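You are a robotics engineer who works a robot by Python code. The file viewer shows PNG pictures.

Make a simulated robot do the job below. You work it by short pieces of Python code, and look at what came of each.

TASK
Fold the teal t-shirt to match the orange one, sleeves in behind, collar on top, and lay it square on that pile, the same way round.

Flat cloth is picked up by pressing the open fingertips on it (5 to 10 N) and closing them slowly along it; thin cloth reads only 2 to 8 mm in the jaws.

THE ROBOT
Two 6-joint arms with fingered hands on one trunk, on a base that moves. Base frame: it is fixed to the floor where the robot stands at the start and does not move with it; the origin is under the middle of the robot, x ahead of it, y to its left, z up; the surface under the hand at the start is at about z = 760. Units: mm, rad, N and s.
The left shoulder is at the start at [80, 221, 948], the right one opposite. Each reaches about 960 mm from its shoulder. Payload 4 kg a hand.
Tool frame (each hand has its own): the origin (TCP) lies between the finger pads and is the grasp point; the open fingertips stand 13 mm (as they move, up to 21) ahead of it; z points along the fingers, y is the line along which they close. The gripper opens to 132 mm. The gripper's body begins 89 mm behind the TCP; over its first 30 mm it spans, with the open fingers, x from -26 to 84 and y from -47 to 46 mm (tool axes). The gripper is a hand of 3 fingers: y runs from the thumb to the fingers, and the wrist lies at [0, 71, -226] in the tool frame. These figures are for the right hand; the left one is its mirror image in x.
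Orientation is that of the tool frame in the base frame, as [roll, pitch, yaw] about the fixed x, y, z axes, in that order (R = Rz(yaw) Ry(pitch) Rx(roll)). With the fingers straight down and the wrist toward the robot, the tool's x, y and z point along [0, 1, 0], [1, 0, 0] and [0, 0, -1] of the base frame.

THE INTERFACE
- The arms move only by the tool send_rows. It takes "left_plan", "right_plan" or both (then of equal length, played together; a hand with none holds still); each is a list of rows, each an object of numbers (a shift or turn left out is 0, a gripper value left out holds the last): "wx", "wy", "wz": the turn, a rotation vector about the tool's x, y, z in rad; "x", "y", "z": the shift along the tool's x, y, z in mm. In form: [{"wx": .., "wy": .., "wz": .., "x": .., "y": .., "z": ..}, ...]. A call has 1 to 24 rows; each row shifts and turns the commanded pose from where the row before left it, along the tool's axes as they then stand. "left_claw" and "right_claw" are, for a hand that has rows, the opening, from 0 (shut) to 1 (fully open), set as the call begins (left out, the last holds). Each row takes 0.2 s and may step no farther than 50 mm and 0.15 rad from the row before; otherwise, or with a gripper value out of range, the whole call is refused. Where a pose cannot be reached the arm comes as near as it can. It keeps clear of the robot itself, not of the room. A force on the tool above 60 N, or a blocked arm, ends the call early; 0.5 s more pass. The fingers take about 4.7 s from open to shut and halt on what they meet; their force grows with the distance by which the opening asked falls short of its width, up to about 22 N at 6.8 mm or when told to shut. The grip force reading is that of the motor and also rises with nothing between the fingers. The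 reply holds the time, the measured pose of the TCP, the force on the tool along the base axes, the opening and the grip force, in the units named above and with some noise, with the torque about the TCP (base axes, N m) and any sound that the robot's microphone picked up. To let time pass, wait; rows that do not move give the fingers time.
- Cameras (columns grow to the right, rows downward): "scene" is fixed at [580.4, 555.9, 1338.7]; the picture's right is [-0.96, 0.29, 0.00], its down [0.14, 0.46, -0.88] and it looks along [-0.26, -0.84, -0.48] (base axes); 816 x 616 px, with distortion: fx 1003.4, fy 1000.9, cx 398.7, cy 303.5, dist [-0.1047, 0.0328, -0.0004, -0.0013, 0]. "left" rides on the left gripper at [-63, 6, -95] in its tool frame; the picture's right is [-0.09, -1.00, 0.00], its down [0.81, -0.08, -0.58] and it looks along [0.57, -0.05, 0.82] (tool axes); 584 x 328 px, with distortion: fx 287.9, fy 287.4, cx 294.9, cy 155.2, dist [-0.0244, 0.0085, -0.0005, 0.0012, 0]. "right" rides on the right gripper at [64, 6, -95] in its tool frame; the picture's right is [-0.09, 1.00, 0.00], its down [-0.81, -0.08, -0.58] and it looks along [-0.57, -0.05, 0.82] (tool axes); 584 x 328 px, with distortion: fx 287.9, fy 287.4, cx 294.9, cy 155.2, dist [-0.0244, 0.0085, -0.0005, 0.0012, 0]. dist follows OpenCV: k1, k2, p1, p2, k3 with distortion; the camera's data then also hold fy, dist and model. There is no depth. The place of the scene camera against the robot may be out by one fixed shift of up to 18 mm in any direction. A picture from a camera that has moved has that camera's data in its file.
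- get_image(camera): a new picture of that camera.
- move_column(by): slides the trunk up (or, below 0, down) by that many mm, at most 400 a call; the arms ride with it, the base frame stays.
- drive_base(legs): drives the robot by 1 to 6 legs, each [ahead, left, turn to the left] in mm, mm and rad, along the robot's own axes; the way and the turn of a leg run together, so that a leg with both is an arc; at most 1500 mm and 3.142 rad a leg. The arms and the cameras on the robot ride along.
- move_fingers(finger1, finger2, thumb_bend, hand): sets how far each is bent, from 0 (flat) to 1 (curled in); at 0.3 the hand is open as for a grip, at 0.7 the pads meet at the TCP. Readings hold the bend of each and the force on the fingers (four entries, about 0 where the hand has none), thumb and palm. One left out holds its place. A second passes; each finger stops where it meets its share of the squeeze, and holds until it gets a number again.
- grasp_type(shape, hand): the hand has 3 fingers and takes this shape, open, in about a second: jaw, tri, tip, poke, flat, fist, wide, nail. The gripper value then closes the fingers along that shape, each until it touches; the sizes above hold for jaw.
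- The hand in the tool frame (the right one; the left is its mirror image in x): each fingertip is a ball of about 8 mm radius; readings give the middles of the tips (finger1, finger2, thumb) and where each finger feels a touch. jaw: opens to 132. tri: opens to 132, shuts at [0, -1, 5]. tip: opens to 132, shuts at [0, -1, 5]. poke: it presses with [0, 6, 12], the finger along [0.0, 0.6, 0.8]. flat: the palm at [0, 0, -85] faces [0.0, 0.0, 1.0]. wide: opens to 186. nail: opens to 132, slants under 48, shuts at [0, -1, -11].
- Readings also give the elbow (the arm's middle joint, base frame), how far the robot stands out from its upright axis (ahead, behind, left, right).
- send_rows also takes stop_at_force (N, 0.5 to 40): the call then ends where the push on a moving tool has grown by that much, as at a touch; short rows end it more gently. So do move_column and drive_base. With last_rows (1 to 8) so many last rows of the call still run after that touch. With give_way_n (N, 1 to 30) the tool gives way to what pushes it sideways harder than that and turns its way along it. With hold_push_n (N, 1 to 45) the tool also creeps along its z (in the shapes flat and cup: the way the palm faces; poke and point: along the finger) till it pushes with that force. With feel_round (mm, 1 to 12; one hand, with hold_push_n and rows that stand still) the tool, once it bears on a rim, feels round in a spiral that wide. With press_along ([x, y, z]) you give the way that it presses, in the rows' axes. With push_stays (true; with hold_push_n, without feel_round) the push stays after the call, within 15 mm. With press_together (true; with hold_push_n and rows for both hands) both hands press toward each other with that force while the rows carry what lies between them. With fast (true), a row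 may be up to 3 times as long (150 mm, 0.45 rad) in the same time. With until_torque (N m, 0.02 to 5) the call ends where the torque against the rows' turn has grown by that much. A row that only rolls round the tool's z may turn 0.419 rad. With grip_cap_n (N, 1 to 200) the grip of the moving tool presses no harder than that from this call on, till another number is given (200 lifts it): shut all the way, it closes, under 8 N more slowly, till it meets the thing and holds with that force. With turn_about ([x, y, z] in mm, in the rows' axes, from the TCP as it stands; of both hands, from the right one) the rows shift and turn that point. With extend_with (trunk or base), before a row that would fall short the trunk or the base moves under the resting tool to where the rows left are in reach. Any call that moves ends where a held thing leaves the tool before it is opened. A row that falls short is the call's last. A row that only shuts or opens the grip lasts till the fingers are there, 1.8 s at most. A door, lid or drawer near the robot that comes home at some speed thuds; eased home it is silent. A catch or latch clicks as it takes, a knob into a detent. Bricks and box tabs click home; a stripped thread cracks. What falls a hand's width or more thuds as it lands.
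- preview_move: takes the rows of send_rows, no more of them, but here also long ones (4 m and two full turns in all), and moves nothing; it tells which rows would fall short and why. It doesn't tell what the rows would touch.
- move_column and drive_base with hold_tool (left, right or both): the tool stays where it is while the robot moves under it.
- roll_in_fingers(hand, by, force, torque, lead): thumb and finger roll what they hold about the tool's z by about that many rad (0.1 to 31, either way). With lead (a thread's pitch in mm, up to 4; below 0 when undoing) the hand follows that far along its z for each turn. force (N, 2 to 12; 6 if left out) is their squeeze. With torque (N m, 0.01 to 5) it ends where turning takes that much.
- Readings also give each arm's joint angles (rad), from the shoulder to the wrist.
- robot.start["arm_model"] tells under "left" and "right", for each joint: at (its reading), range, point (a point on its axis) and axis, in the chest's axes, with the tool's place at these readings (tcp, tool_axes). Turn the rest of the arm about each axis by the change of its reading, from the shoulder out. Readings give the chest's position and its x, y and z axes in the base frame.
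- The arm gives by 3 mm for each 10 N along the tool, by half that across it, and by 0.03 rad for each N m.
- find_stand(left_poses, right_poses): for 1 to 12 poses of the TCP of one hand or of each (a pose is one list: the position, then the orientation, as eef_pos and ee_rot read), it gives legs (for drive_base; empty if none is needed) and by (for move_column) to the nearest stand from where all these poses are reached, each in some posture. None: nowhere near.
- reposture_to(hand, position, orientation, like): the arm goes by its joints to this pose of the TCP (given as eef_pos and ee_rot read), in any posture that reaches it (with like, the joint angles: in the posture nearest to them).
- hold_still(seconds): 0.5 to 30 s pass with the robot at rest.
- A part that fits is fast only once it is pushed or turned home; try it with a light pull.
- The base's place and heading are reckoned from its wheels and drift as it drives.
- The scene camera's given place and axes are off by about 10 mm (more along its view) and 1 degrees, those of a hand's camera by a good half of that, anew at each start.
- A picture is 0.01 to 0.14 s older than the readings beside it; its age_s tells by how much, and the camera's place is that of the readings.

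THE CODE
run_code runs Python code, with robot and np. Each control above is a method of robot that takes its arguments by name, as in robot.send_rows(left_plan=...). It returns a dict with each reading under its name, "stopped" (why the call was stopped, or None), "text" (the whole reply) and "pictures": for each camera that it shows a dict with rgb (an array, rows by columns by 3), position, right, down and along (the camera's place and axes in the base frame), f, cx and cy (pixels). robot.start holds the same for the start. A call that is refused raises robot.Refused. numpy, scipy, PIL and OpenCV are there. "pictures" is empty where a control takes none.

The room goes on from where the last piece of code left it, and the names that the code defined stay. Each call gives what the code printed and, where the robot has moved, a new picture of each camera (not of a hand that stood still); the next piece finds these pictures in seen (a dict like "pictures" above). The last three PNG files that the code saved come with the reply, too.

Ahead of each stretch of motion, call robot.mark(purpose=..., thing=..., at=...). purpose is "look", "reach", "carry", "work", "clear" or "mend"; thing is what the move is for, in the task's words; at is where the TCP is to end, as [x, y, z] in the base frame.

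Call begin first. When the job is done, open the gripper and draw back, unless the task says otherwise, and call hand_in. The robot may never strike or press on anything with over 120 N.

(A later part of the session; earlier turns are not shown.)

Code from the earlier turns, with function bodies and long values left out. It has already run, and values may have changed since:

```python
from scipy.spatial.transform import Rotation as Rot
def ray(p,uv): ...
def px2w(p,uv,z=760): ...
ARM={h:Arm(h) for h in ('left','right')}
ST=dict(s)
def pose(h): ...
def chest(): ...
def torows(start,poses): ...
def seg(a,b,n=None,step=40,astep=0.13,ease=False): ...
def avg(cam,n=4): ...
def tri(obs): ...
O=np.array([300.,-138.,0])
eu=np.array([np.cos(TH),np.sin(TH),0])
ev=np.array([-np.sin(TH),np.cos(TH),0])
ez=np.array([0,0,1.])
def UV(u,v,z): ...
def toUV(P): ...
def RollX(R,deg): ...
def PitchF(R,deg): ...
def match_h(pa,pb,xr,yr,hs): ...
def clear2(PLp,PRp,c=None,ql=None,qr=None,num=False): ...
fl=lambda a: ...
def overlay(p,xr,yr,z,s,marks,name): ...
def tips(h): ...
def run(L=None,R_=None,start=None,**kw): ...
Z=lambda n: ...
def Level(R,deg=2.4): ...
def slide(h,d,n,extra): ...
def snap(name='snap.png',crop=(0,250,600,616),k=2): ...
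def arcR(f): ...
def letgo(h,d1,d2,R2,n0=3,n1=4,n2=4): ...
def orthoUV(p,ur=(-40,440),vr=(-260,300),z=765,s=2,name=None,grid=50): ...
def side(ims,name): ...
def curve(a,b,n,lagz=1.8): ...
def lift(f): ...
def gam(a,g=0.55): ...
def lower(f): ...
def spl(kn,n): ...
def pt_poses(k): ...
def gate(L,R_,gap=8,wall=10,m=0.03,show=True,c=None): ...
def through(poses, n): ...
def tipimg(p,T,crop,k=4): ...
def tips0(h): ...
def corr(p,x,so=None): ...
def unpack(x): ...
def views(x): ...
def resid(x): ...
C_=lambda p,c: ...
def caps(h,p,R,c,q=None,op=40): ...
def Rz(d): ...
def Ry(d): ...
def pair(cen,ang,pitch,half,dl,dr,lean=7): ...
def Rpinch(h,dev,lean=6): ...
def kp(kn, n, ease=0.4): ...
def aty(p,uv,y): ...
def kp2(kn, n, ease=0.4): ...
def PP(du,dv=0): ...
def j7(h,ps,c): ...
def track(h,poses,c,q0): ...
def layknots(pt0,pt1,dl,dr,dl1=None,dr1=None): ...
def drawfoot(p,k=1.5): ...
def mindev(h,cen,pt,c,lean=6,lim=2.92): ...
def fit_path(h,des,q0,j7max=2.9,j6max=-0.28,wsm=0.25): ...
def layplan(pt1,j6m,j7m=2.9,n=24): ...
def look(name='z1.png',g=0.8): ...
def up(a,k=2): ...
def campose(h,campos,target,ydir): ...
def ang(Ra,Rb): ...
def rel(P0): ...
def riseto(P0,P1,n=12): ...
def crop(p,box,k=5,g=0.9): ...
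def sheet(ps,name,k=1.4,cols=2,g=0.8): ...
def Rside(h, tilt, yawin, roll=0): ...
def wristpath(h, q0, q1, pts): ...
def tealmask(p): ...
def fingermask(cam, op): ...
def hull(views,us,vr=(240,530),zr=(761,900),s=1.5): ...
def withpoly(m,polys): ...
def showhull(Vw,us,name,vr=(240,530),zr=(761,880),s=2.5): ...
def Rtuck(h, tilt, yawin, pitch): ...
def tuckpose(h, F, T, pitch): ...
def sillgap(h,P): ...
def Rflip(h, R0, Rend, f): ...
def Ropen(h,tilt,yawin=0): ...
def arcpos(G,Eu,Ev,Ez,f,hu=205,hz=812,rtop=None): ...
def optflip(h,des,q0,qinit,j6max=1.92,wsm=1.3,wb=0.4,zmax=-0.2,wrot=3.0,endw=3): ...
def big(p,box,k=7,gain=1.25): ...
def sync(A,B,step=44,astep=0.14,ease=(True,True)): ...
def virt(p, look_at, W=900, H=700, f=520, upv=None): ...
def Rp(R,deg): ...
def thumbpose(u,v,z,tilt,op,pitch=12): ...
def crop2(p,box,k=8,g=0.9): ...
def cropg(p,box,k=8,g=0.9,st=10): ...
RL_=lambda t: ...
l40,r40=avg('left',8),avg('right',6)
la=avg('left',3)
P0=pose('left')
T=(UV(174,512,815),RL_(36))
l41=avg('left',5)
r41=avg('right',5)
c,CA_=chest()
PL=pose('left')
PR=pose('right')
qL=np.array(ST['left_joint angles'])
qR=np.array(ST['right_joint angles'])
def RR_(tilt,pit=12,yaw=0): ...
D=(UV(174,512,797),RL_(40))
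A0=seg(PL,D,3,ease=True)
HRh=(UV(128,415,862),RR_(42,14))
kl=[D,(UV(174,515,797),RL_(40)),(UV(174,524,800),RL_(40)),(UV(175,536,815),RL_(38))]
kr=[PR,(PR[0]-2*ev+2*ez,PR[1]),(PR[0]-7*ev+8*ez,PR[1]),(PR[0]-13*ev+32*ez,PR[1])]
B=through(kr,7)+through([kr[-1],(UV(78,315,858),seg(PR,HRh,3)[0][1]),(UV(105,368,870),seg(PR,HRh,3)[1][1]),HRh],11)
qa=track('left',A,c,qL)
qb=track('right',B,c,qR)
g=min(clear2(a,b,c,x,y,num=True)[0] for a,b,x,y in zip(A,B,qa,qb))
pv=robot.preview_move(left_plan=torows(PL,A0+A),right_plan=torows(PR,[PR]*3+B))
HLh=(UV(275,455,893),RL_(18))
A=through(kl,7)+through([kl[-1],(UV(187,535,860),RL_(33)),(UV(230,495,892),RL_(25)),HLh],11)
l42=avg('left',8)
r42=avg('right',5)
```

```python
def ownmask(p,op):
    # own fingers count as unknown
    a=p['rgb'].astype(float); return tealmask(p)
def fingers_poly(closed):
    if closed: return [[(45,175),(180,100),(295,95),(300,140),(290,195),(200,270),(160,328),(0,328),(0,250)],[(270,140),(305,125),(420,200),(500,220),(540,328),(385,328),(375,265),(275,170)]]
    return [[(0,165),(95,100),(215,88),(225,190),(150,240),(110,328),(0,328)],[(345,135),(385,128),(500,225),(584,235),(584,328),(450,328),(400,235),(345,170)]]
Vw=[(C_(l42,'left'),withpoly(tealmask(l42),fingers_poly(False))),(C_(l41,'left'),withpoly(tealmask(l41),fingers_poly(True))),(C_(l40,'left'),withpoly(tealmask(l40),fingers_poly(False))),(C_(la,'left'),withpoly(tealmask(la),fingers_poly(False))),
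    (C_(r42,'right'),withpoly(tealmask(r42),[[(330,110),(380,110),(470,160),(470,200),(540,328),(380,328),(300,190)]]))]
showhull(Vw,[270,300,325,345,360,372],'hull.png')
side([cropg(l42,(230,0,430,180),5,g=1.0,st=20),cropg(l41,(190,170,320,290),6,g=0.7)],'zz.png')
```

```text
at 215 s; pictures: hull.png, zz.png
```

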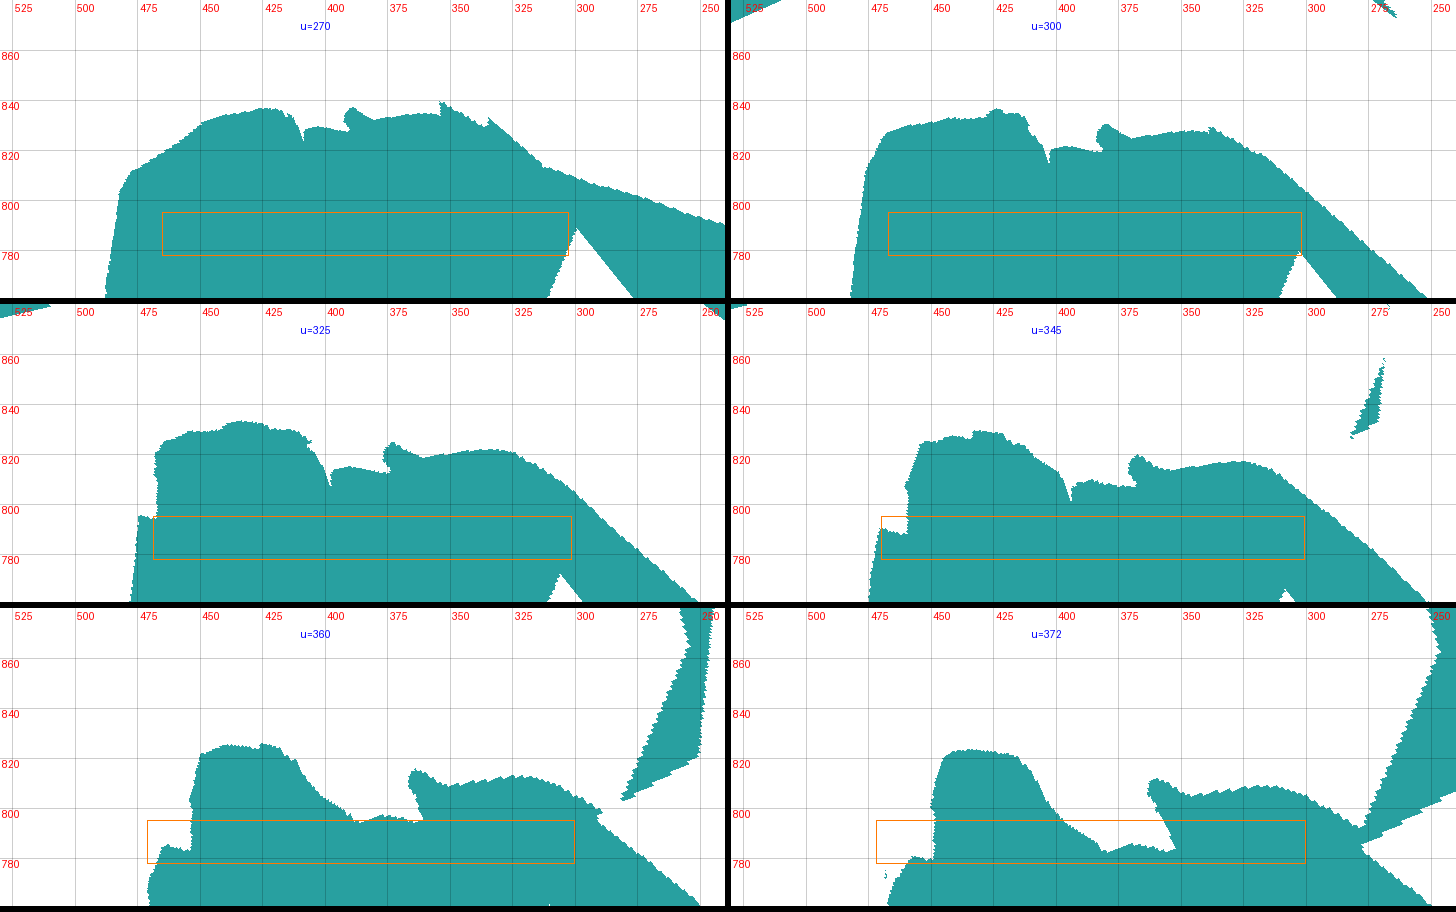

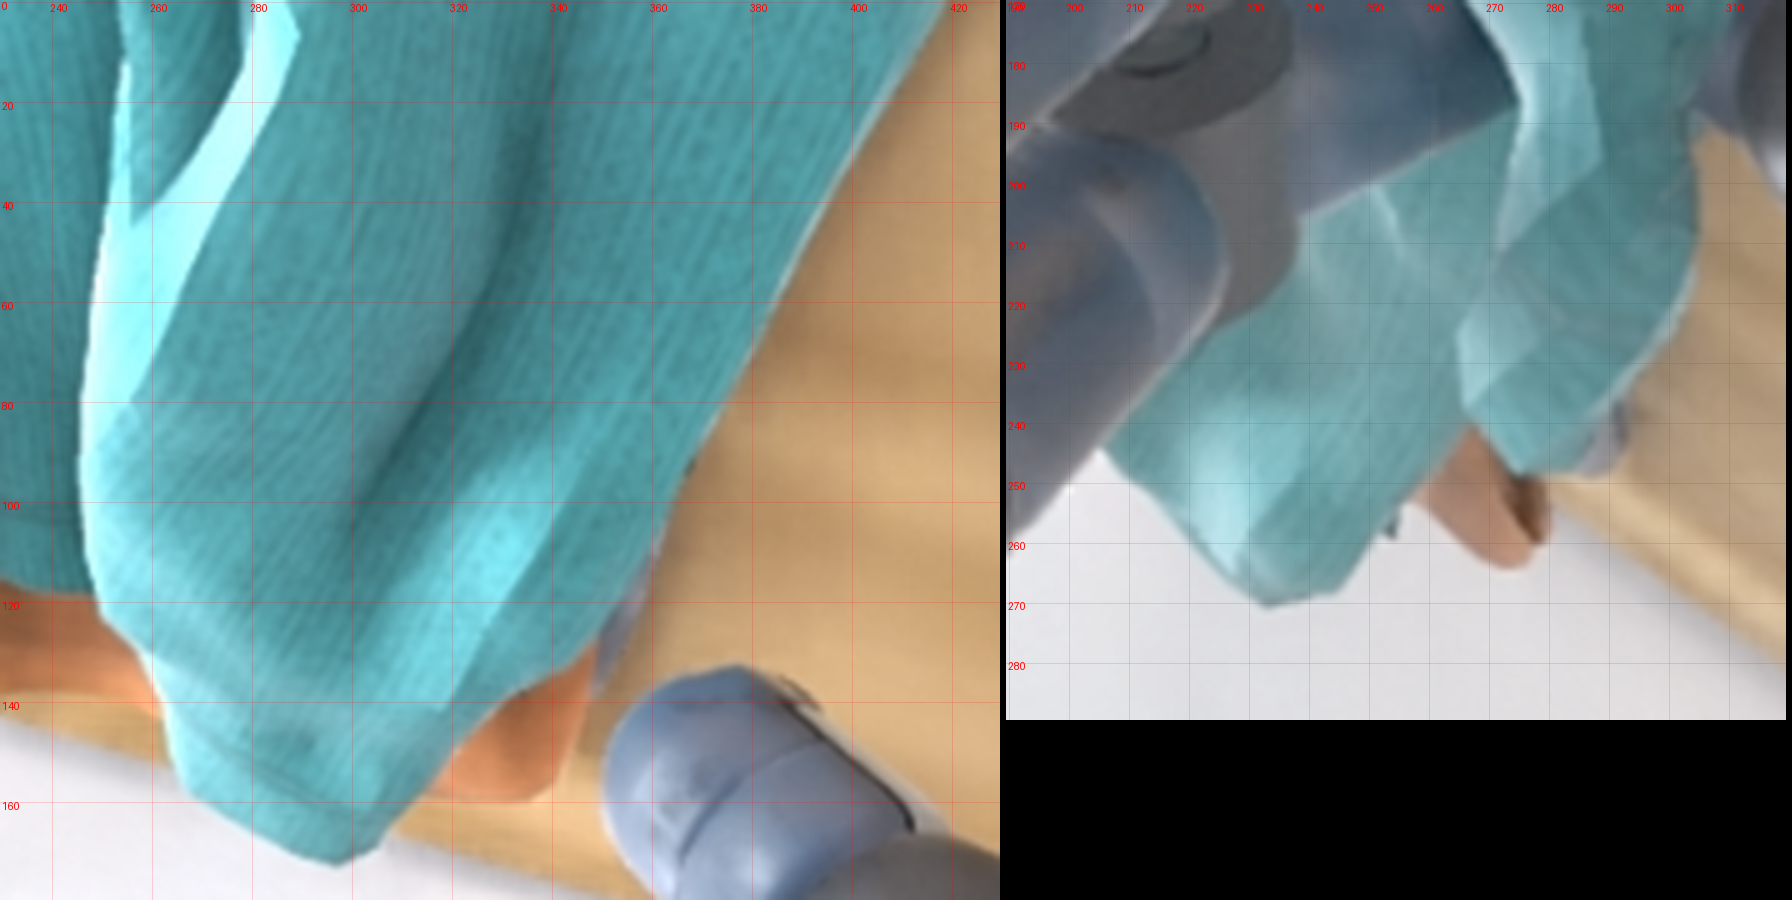

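```python
a_=C_(l41,'left'); p=np.array(a_['position'])
for q in [(244,268),(250,260),(257,250),(265,240)]:
    d=ray(a_,[q])[0]; o=[]
    for v in (450,460,470):
        t=(v-(p-O)@ev)/(d@ev); X=p+t*d; o.append((int(np.ravel(toUV(X))[0]),v,int(X[2])))
    print(q,o)
P0=pose('left'); PR=pose('right'); qR=np.array(ST['right_joint angles'])
Sa=thumbpose(326,488,826,45,50); Sb=thumbpose(331,482,810,52,50); Sc=thumbpose(332,474,808,54,50)
A=through([P0,(UV(308,462,875),seg(P0,Sa,2)[0][1]),Sa,Sb,Sc],10)
qa=track('left',A,c,np.array(ST['left_joint angles'])); print(min(ARM['left'].margin(q) for q in qa),clear2(A[-1],PR,c,qa[-1],qR))
robot.mark(purpose='reach',thing='hem of the teal t-shirt',at=[float(x) for x in Sc[0]])
r=run(A,None)
l43=avg('left',5)
virt(C_(l43,'left'),Sc[0],W=1200,H=800,f=760).save('v.png')
```

```text
(244, 268) [(371, 450, 815), (346, 460, 820), (320, 470, 824)]
(250, 260) [(370, 450, 806), (344, 460, 811), (319, 470, 817)]
(257, 250) [(367, 450, 795), (342, 460, 801), (317, 470, 808)]
(265, 240) [(366, 450, 782), (341, 460, 790), (316, 470, 798)]
0.25967153337076576 gap 184 elb/f mL 0.45 mR 0.18 wall 81 275
t 218.2 stopped None
left pos [671.4, 287.9, 837.5] rot [2.188, -0.124, 0.077] F [-1.2, 1.6, -3.3] open 50.1 grip 0.1 q [0.218, 0.513, 0.0, 1.131, 0.269, -1.559, -1.723]
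right pos [393.0, 160.7, 788.2] rot [2.422, -0.117, 2.758] F [0.4, -0.5, 1.7] open 0.0 grip 21.7 q [-0.599, -0.077, 0.0, 1.857, 0.113, -1.824, -0.56]
["left joints allow a turn about the tool's z of: [1.222, -1.047]", 'stops so far: 1']
at 218 s; pictures: scene, left, v.png
```

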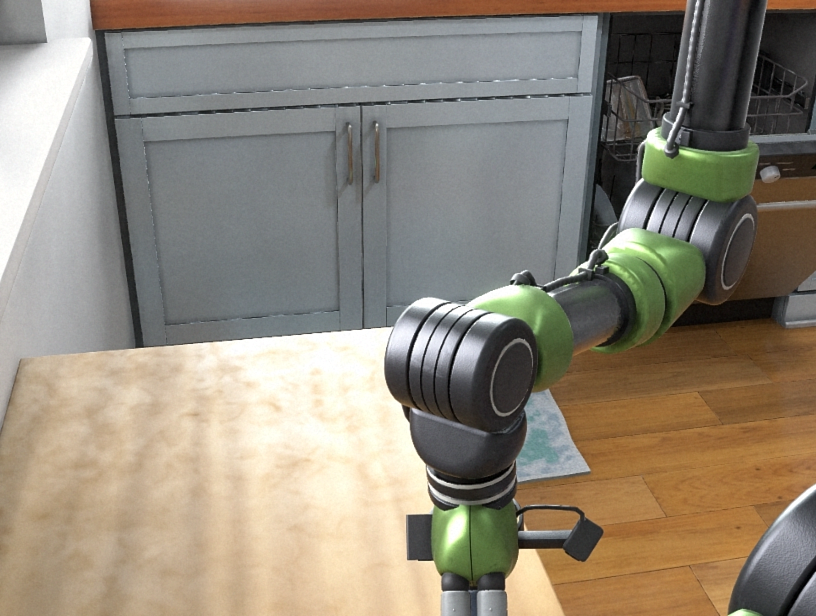

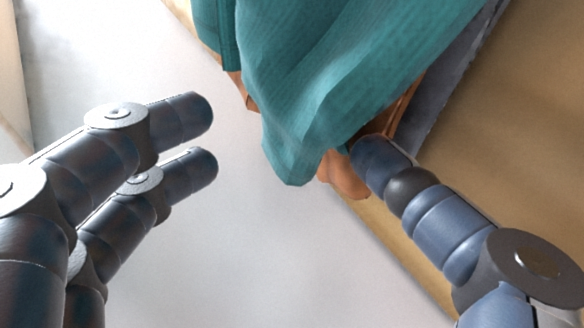

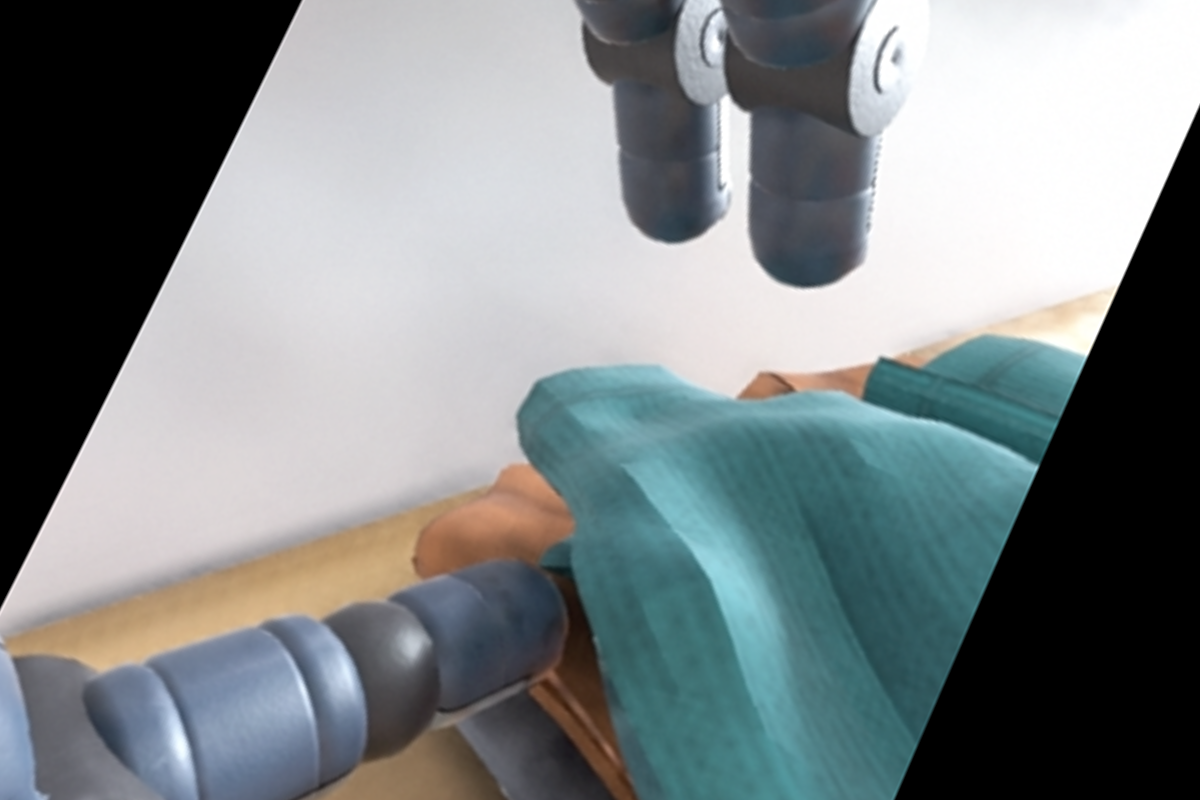

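```python
ks=[(468,807,52),(462,806.5,48),(459,806.5,43),(458,806.5,38),(458,807,35),(458,807.5,33),(458,808,32),(458,809,32),(458,810,32)]
Acl=[thumbpose(332,v,z,t,max(0,50-5.6*(i+1))) for i,(v,z,t) in enumerate(ks)]; Acl+=[Acl[-1]]*3
robot.mark(purpose='reach',thing='hem of the teal t-shirt',at=[float(x) for x in Acl[-1][0]])
r=run(Acl,None,left_claw=0.0)
l44=avg('left',6); print(ST['left_fingertips'])
side([virt(C_(l44,'left'),Acl[-1][0],W=900,H=700,f=760),big(l44,(225,60,365,230),k=5,gain=1.2)],'v.png')
```

```text
t 221.1 stopped None
left pos [670.2, 283.2, 818.7] rot [2.579, -0.175, 0.026] F [-3.0, -0.6, -3.8] open 0.0 grip 21.9 q [0.068, 0.449, 0.0, 1.29, -0.127, -1.557, -1.613]
right pos [393.0, 160.5, 788.3] rot [2.422, -0.117, 2.758] F [0.4, 0.0, 1.7] open 0.0 grip 21.7 q [-0.599, -0.075, 0.0, 1.857, 0.113, -1.824, -0.56]
["left joints allow a turn about the tool's z of: [1.222, -1.222]", 'stops so far: 1']
[[-11.9, 5.9, 6.3], [11.3, 4.4, 6.1], [-0.1, -7.6, 5.8]]
at 221 s; pictures: scene, left, v.png
```

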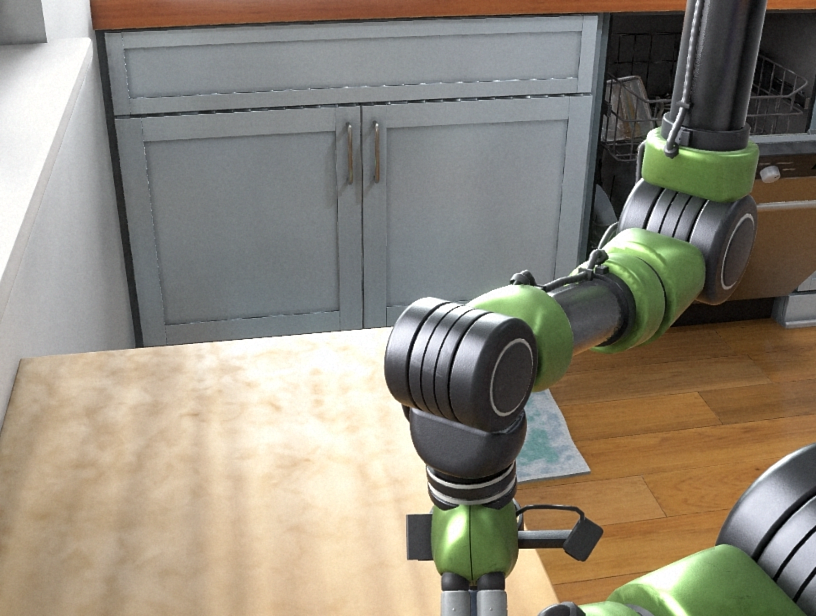

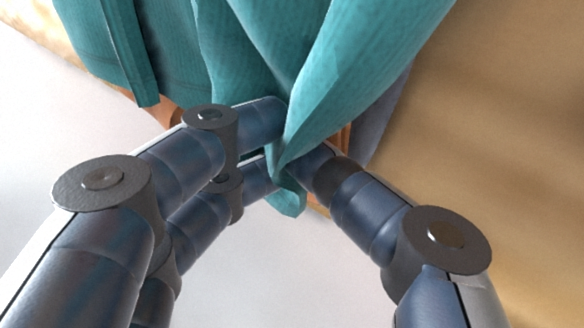

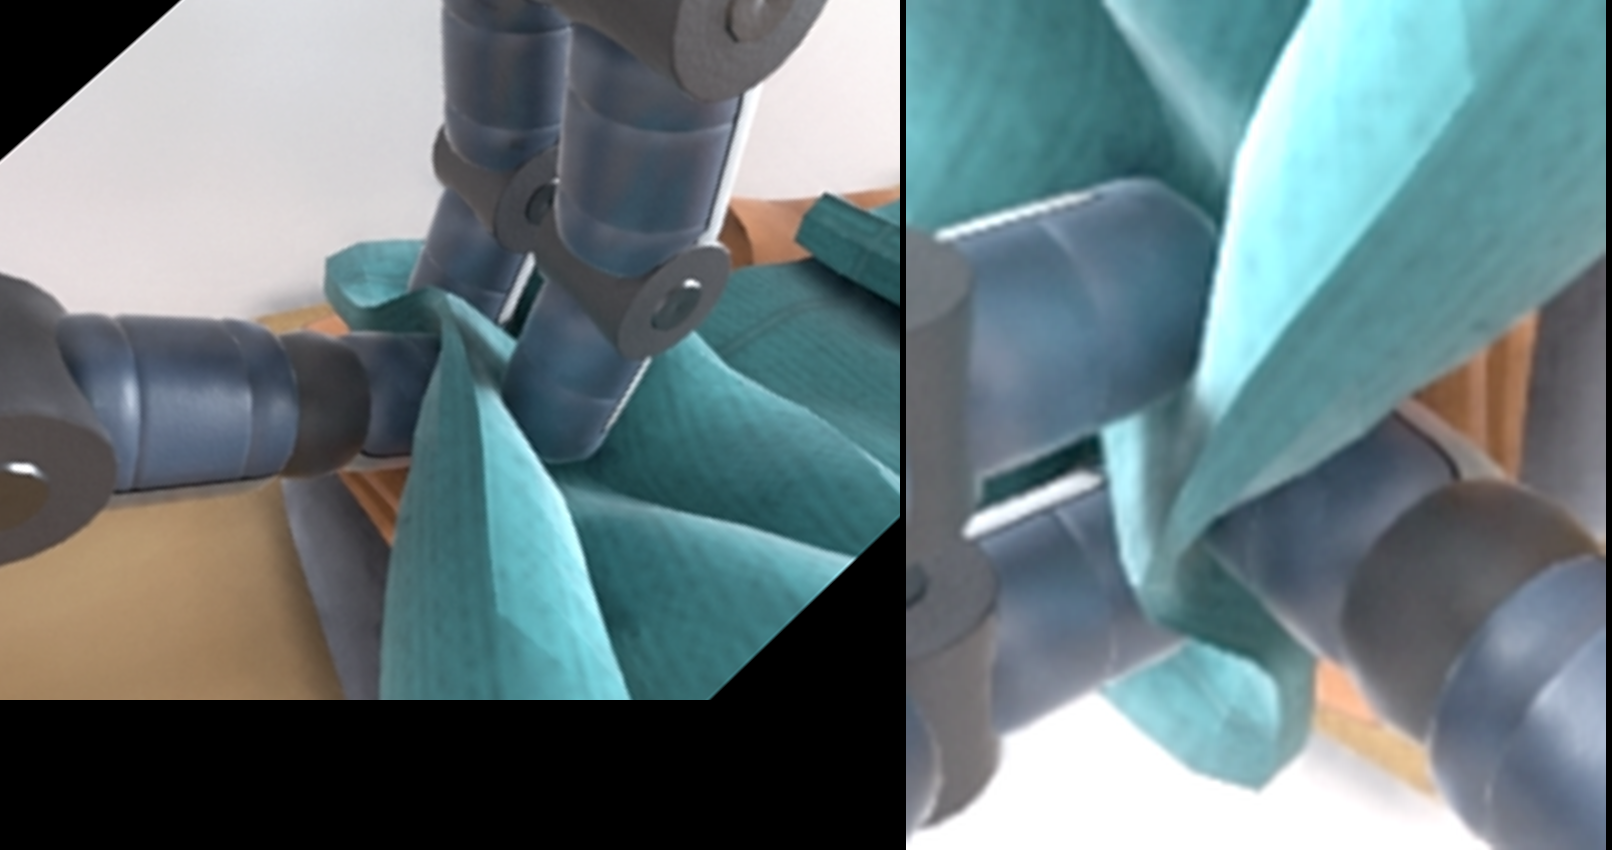

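```python
P0=pose('left')
T=(UV(331,518,820),RL_(42))
A=through([P0,(UV(332,485,826),RL_(38)),T],9)
qa=track('left',A,c,np.array(ST['left_joint angles'])); print(min(ARM['left'].margin(q) for q in qa),qa[-1].round(2))
robot.mark(purpose='mend',thing='hem of the teal t-shirt',at=[float(x) for x in T[0]])
r=run(A,None)
l45=avg('left',6); r45=avg('right',4)
side([virt(C_(l45,'left'),UV(330,440,805),f=520),virt(C_(r45,'right'),UV(200,450,795),f=760)],'v.png')
cropg(l45,(40,0,260,160),5).save('z2.png')
```

```text
0.47733696129623304 [ 0.26  0.51  0.    1.15  0.11 -1.43 -1.89]
t 223.5 stopped None
left pos [676.5, 348.3, 819.8] rot [2.407, -0.241, -0.057] F [-3.5, -0.8, -3.9] open 0.0 grip 22.0 q [0.258, 0.51, 0.0, 1.15, 0.11, -1.44, -1.895]
right pos [393.3, 161.0, 788.2] rot [2.422, -0.117, 2.76] F [1.4, 0.4, 1.7] open 0.0 grip 22.0 q [-0.599, -0.075, 0.0, 1.857, 0.112, -1.824, -0.56]
["left joints allow a turn about the tool's z of: [1.047, -1.222]", 'stops so far: 1']
at 224 s; pictures: scene, left, v.png, z2.png
```

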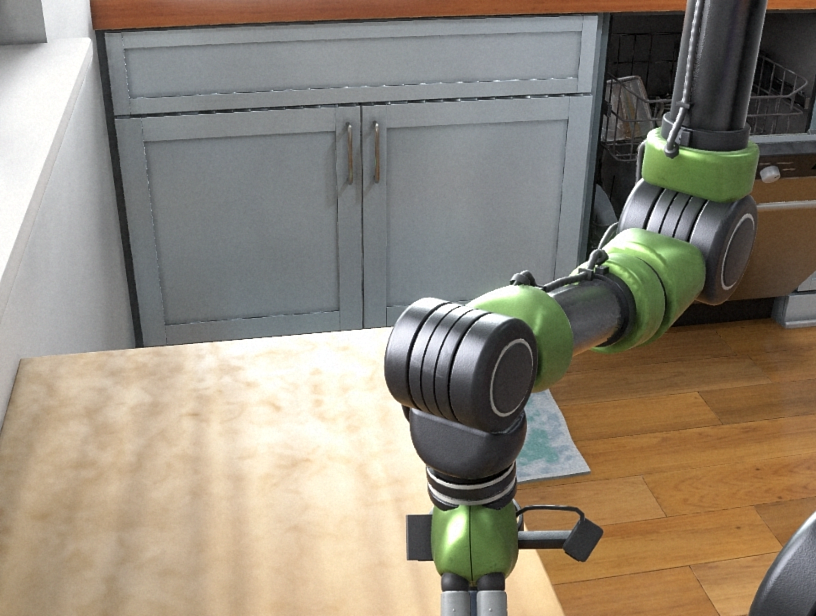

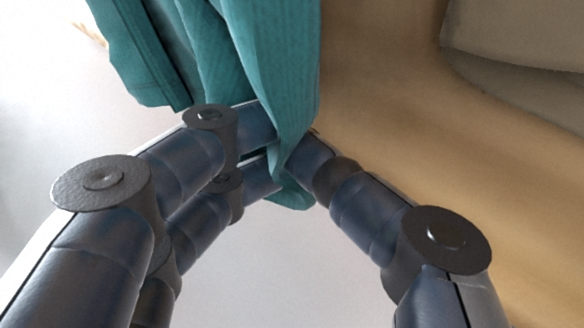

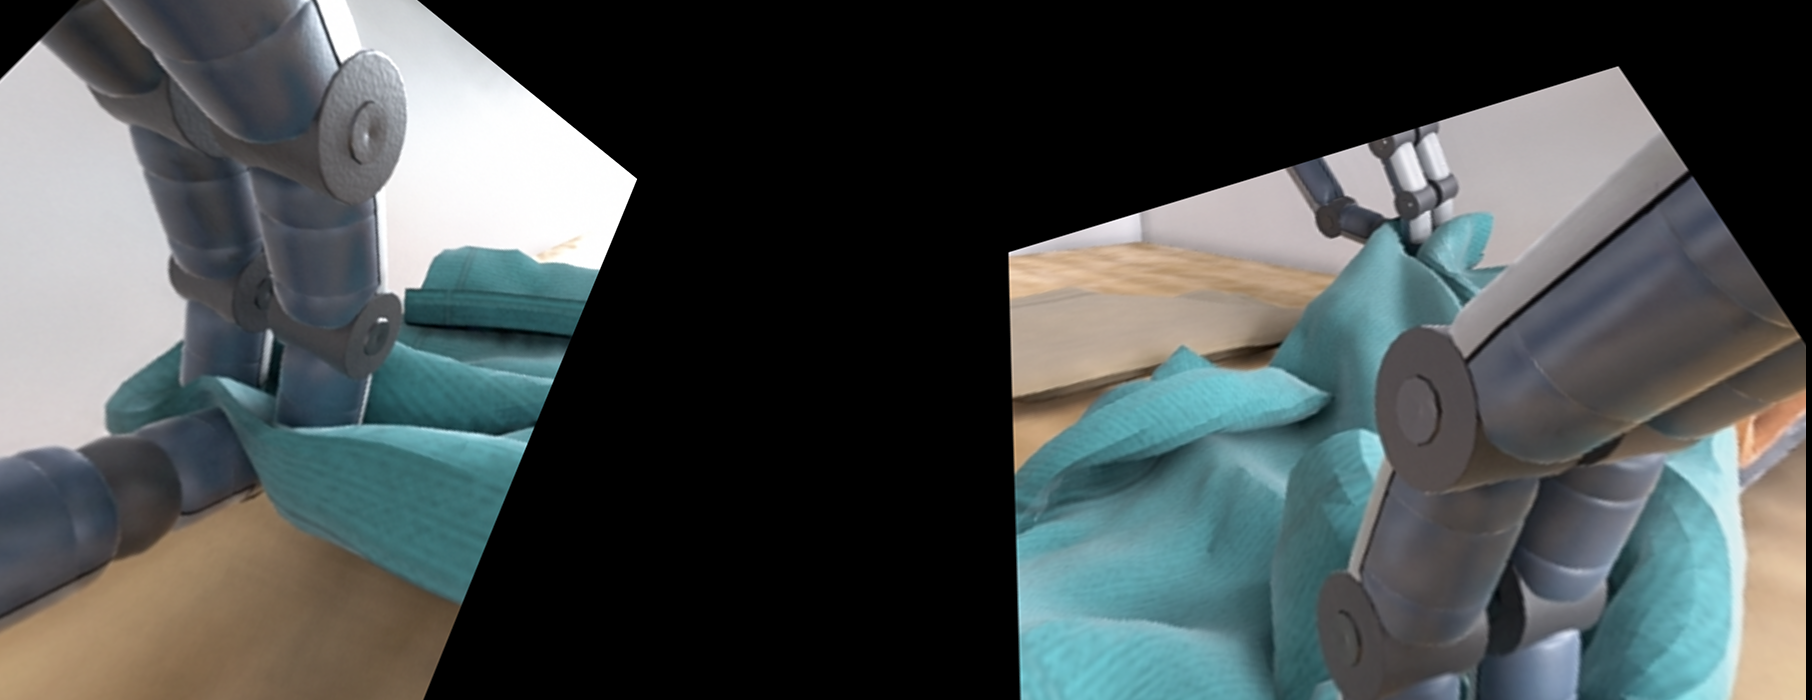

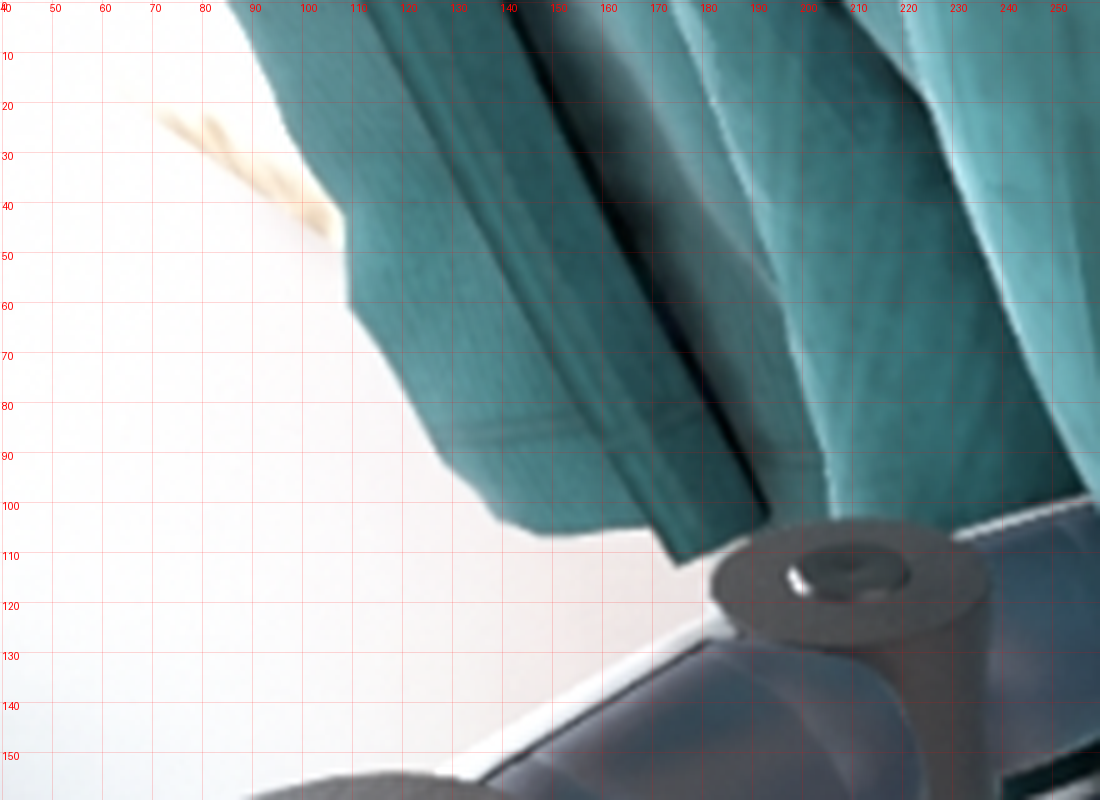

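```python
c,CA_=chest(); PL=pose('left'); PR=pose('right'); qL=np.array(ST['left_joint angles']); qR=np.array(ST['right_joint angles'])
print('flap corner',toUV(np.ravel(px2w(C_(l45,'left'),[(175,112)],818))).round())
HRh=(UV(255,335,880),RR_(26,16))
kr=[PR,(PR[0]-2*ev+2*ez,PR[1]),(PR[0]-7*ev+8*ez,Rp(PR[1],1)),(PR[0]-12*ev+32*ez,Rp(PR[1],4))]
B=through(kr,7)+through([kr[-1],(UV(95,297,860),seg(kr[-1],HRh,4)[0][1]),(UV(175,315,882),seg(kr[-1],HRh,3)[1][1]),HRh],11)
qb=track('right',B,c,qR); print(min(ARM['right'].margin(q) for q in qb),min(clear2(PL,b,c,qL,y,num=True)[0] for b,y in zip(B,qb)),sillgap('right',B[-1]))
pv=robot.preview_move(right_plan=torows(PR,B)); print(pv['text'])
assert 'every row is in reach' in pv['text']
robot.mark(purpose='mend',thing='hem of the teal t-shirt',at=[float(x) for x in HRh[0]])
r=run(None,B,right_claw=0.4)
l46=avg('left',4); r46=avg('right',8)
virt(C_(r46,'right'),UV(320,400,805),W=1300,H=850,f=760).save('v.png')
orthoUV(C_(r46,'right'),(200,440),(250,560),z=810,s=3,name='o1.png')
```

```text
flap corner [[355. 427.]]
-0.008517248843686875 122.13390000018381 117
every row is in reach
right fingertips at the last pose, as now bent (base frame): [[573.0, 180.0, 875.0], [597.0, 180.0, 881.0], [586.0, 167.0, 874.0]]
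t 228.8 stopped None
left pos [676.5, 348.7, 819.7] rot [2.409, -0.241, -0.057] F [-2.2, 0.5, -4.2] open 0.0 grip 21.8 q [0.258, 0.508, 0.0, 1.154, 0.108, -1.442, -1.895]
right pos [584.0, 172.1, 880.7] rot [2.688, 0.281, 3.091] F [-0.1, -0.2, 1.0] open 53.1 grip 0.0 q [-0.572, 0.386, 0.0, 1.571, -0.379, -1.852, -1.035]
["right joints allow a turn about the tool's z of: [0.349, -1.92]", 'stops so far: 1']
at 229 s; pictures: scene, right, v.png, o1.png
```

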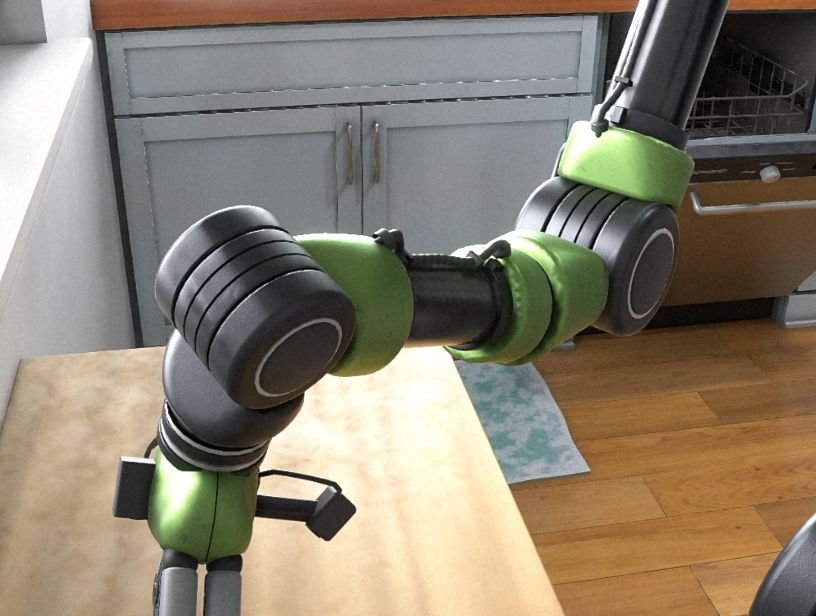

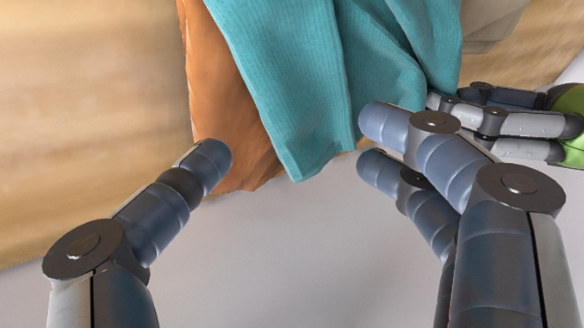

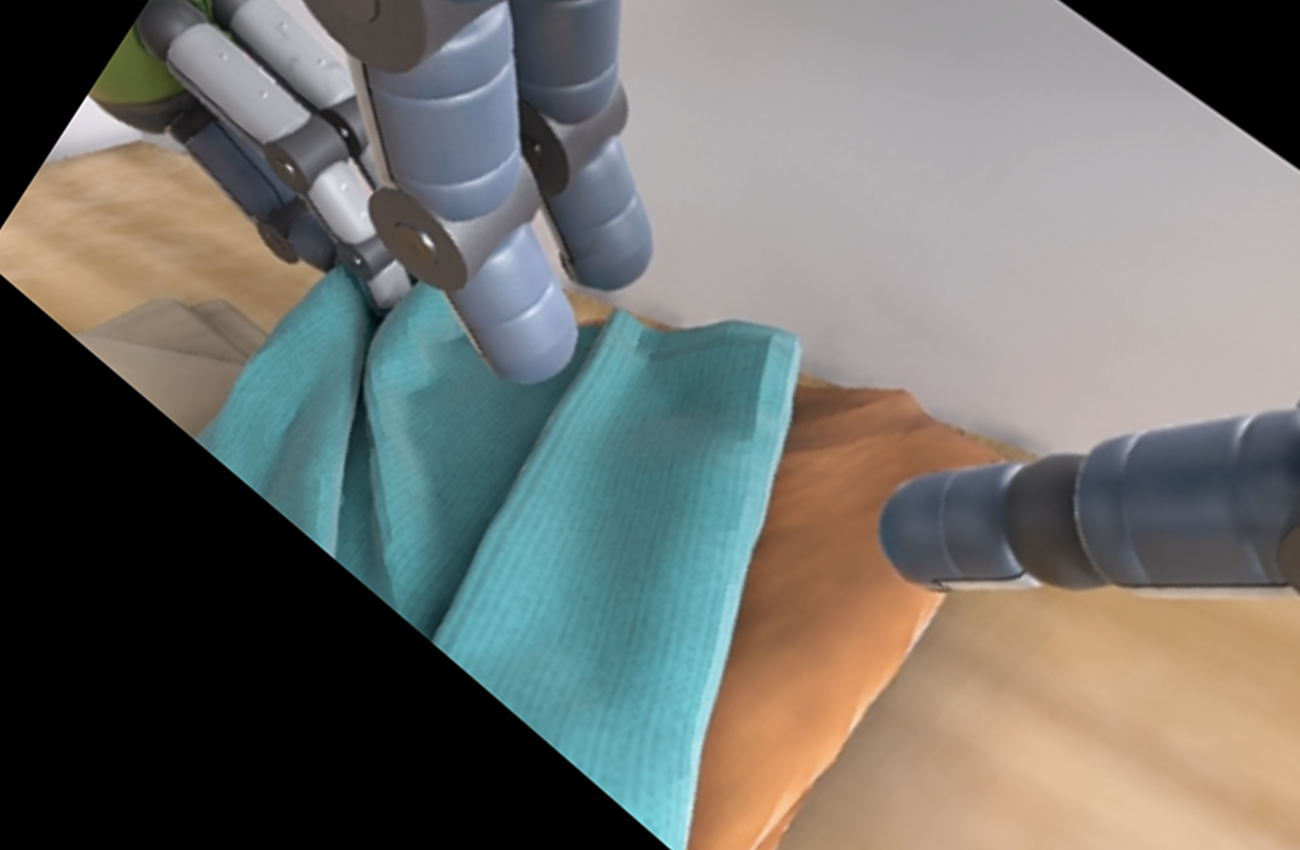

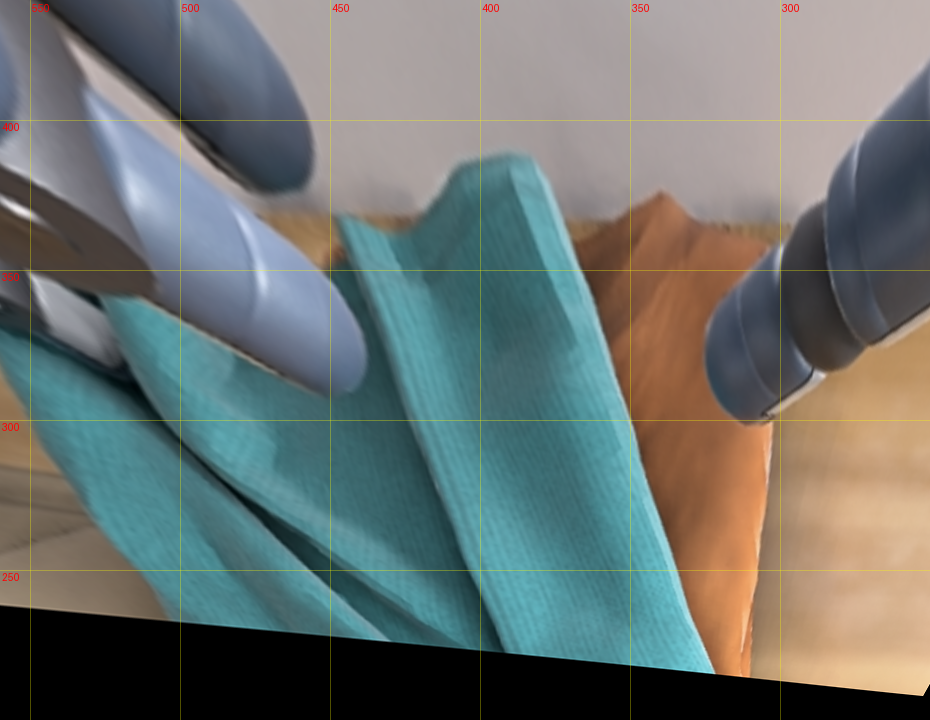

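```python
a_,b_=C_(l46,'left'),C_(r46,'right')
side([cropg(l46,(70,0,220,130),5),cropg(r46,(220,60,380,200),5)],'z2.png')
for nm,pa_,pb_ in [('loop top',(140,104),(299,182)),('flap corner',(175,112),(354,150))]:
    X,e=tri([(a_,np.array(pa_,float)),(b_,np.array(pb_,float))]); print(nm,toUV(X).round(),X[2].round(),e)
print(toUV(np.array(b_['position'])),b_['position'])
for z in (802,812,822): print(z,[np.ravel(toUV(np.ravel(px2w(b_,[q],z)))).round() for q in [(233,60),(255,105),(272,140),(289,175)]])
```

```text
loop top [[369. 379.]] 822.0 [array([-0.1,  0.1]), array([-0.1, -0.2])]
flap corner [[351. 434.]] 821.0 [array([-0.7,  1.2]), array([-0.4, -0.8])]
[[163.66 293.31]] [489.57 139.27 948.74]
802 [array([252., 335.]), array([289., 348.]), array([328., 361.]), array([383., 380.])]
812 [array([246., 333.]), array([280., 344.]), array([317., 356.]), array([368., 374.])]
822 [array([240., 330.]), array([272., 340.]), array([305., 352.]), array([353., 368.])]
at 229 s; pictures: z2.png
```

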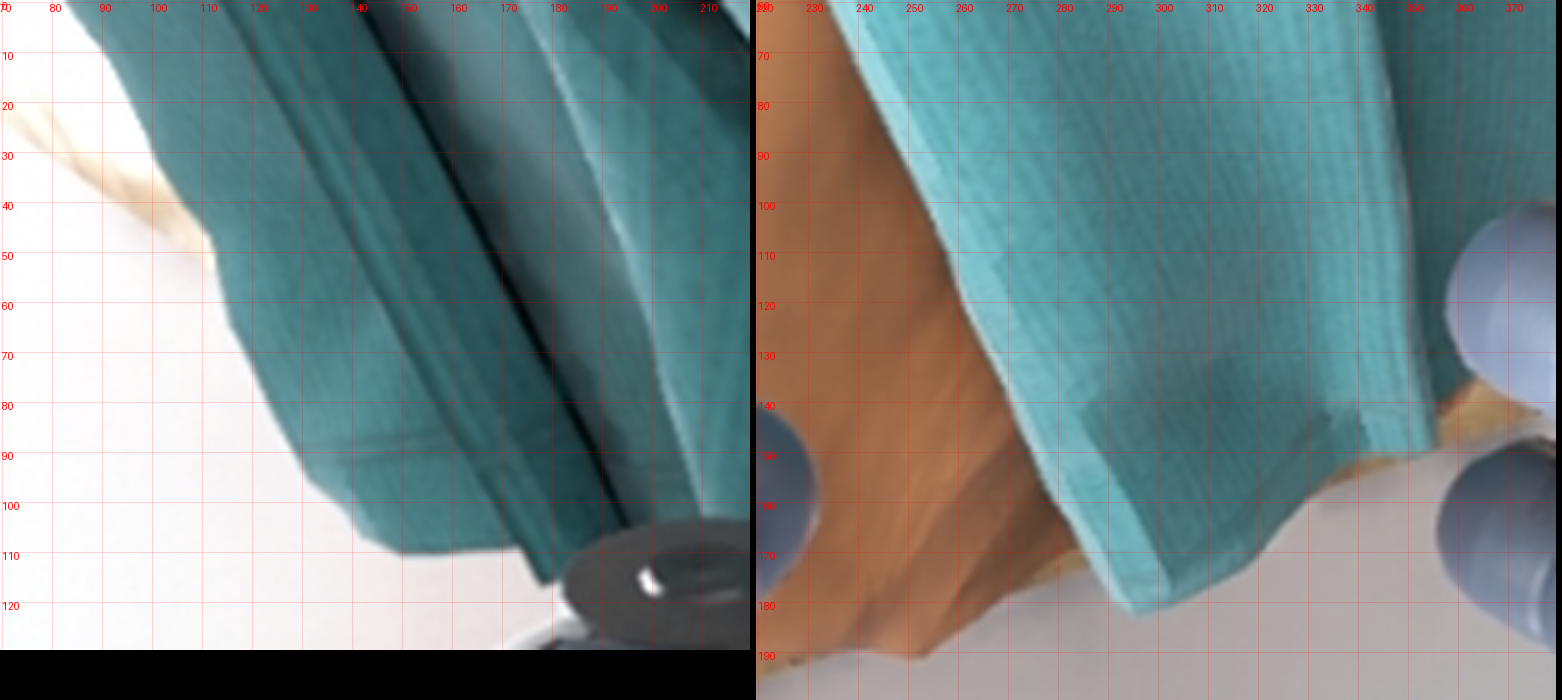

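```python
def thumbposeR(u,v,z,tilt,op,yaw=0,pitch=12):
    t=np.radians(tilt); a=np.radians(yaw); T=UV(u,v,z); F=T+(op+17)*((ev*np.cos(a)-eu*np.sin(a))*np.cos(t)+ez*np.sin(t))
    return tuckpose('right',F,T,pitch)[0]
PL=pose('left'); PR=pose('right'); qL=np.array(ST['left_joint angles']); qR=np.array(ST['right_joint angles'])
Sa=thumbposeR(325,330,835,32,53,8,14); Sb=thumbposeR(334,342,810,36,53,10,14); Sc=thumbposeR(333,351,807,38,53,10,14)
B=through([PR,Sa,Sb,Sc],10)
ks=[(356,806.5,36),(360,806.5,32),(363,806.5,28),(365,806.5,25),(366,806.5,23),(367,806.5,22),(368,807,22),(368,807.5,23),(368,808,25),(368,808.5,27)]
Bcl=[thumbposeR(331,v,z,t,max(0,53-5.6*(i+1)),10,12) for i,(v,z,t) in enumerate(ks)]; Bcl+=[Bcl[-1]]*3
qb=track('right',B+Bcl,c,qR); print(min(ARM['right'].margin(q) for q in qb),qb[-1].round(2),min(clear2(PL,b,c,qL,y,num=True)[0] for b,y in zip(B+Bcl,qb)),min(sillgap('right',b) for b in B+Bcl))
pv=robot.preview_move(right_plan=torows(PR,B+Bcl)); print(pv['text'])
assert 'every row is in reach' in pv['text']
robot.mark(purpose='mend',thing='hem of the teal t-shirt',at=[float(x) for x in Bcl[-1][0]])
r=run(None,B)
ra=avg('right',3)
virt(C_(ra,'right'),Sc[0],W=1100,H=750,f=700).save('v.png')
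```

```text
0.21822428928067117 [-0.52  0.67  0.    0.91 -0.28 -1.54 -1.02] 45.12563185470184 36
every row is in reach
right fingertips at the last pose, as now bent (base frame): [[648.0, 238.0, 826.0], [672.0, 236.0, 830.0], [665.0, 174.0, 797.0]]
t 231.2 stopped None
left pos [676.9, 348.7, 819.7] rot [2.407, -0.241, -0.057] F [-2.7, 0.6, -4.1] open 0.0 grip 22.0 q [0.258, 0.508, 0.0, 1.155, 0.108, -1.442, -1.895]
right pos [660.2, 206.0, 832.3] rot [2.465, 0.196, 3.072] F [0.0, -0.8, 1.6] open 53.1 grip 0.0 q [-0.461, 0.578, 0.0, 1.096, -0.119, -1.511, -1.038]
["right joints allow a turn about the tool's z of: [4.363, -1.745]", 'stops so far: 1']
at 231 s; pictures: scene, right, v.png
```

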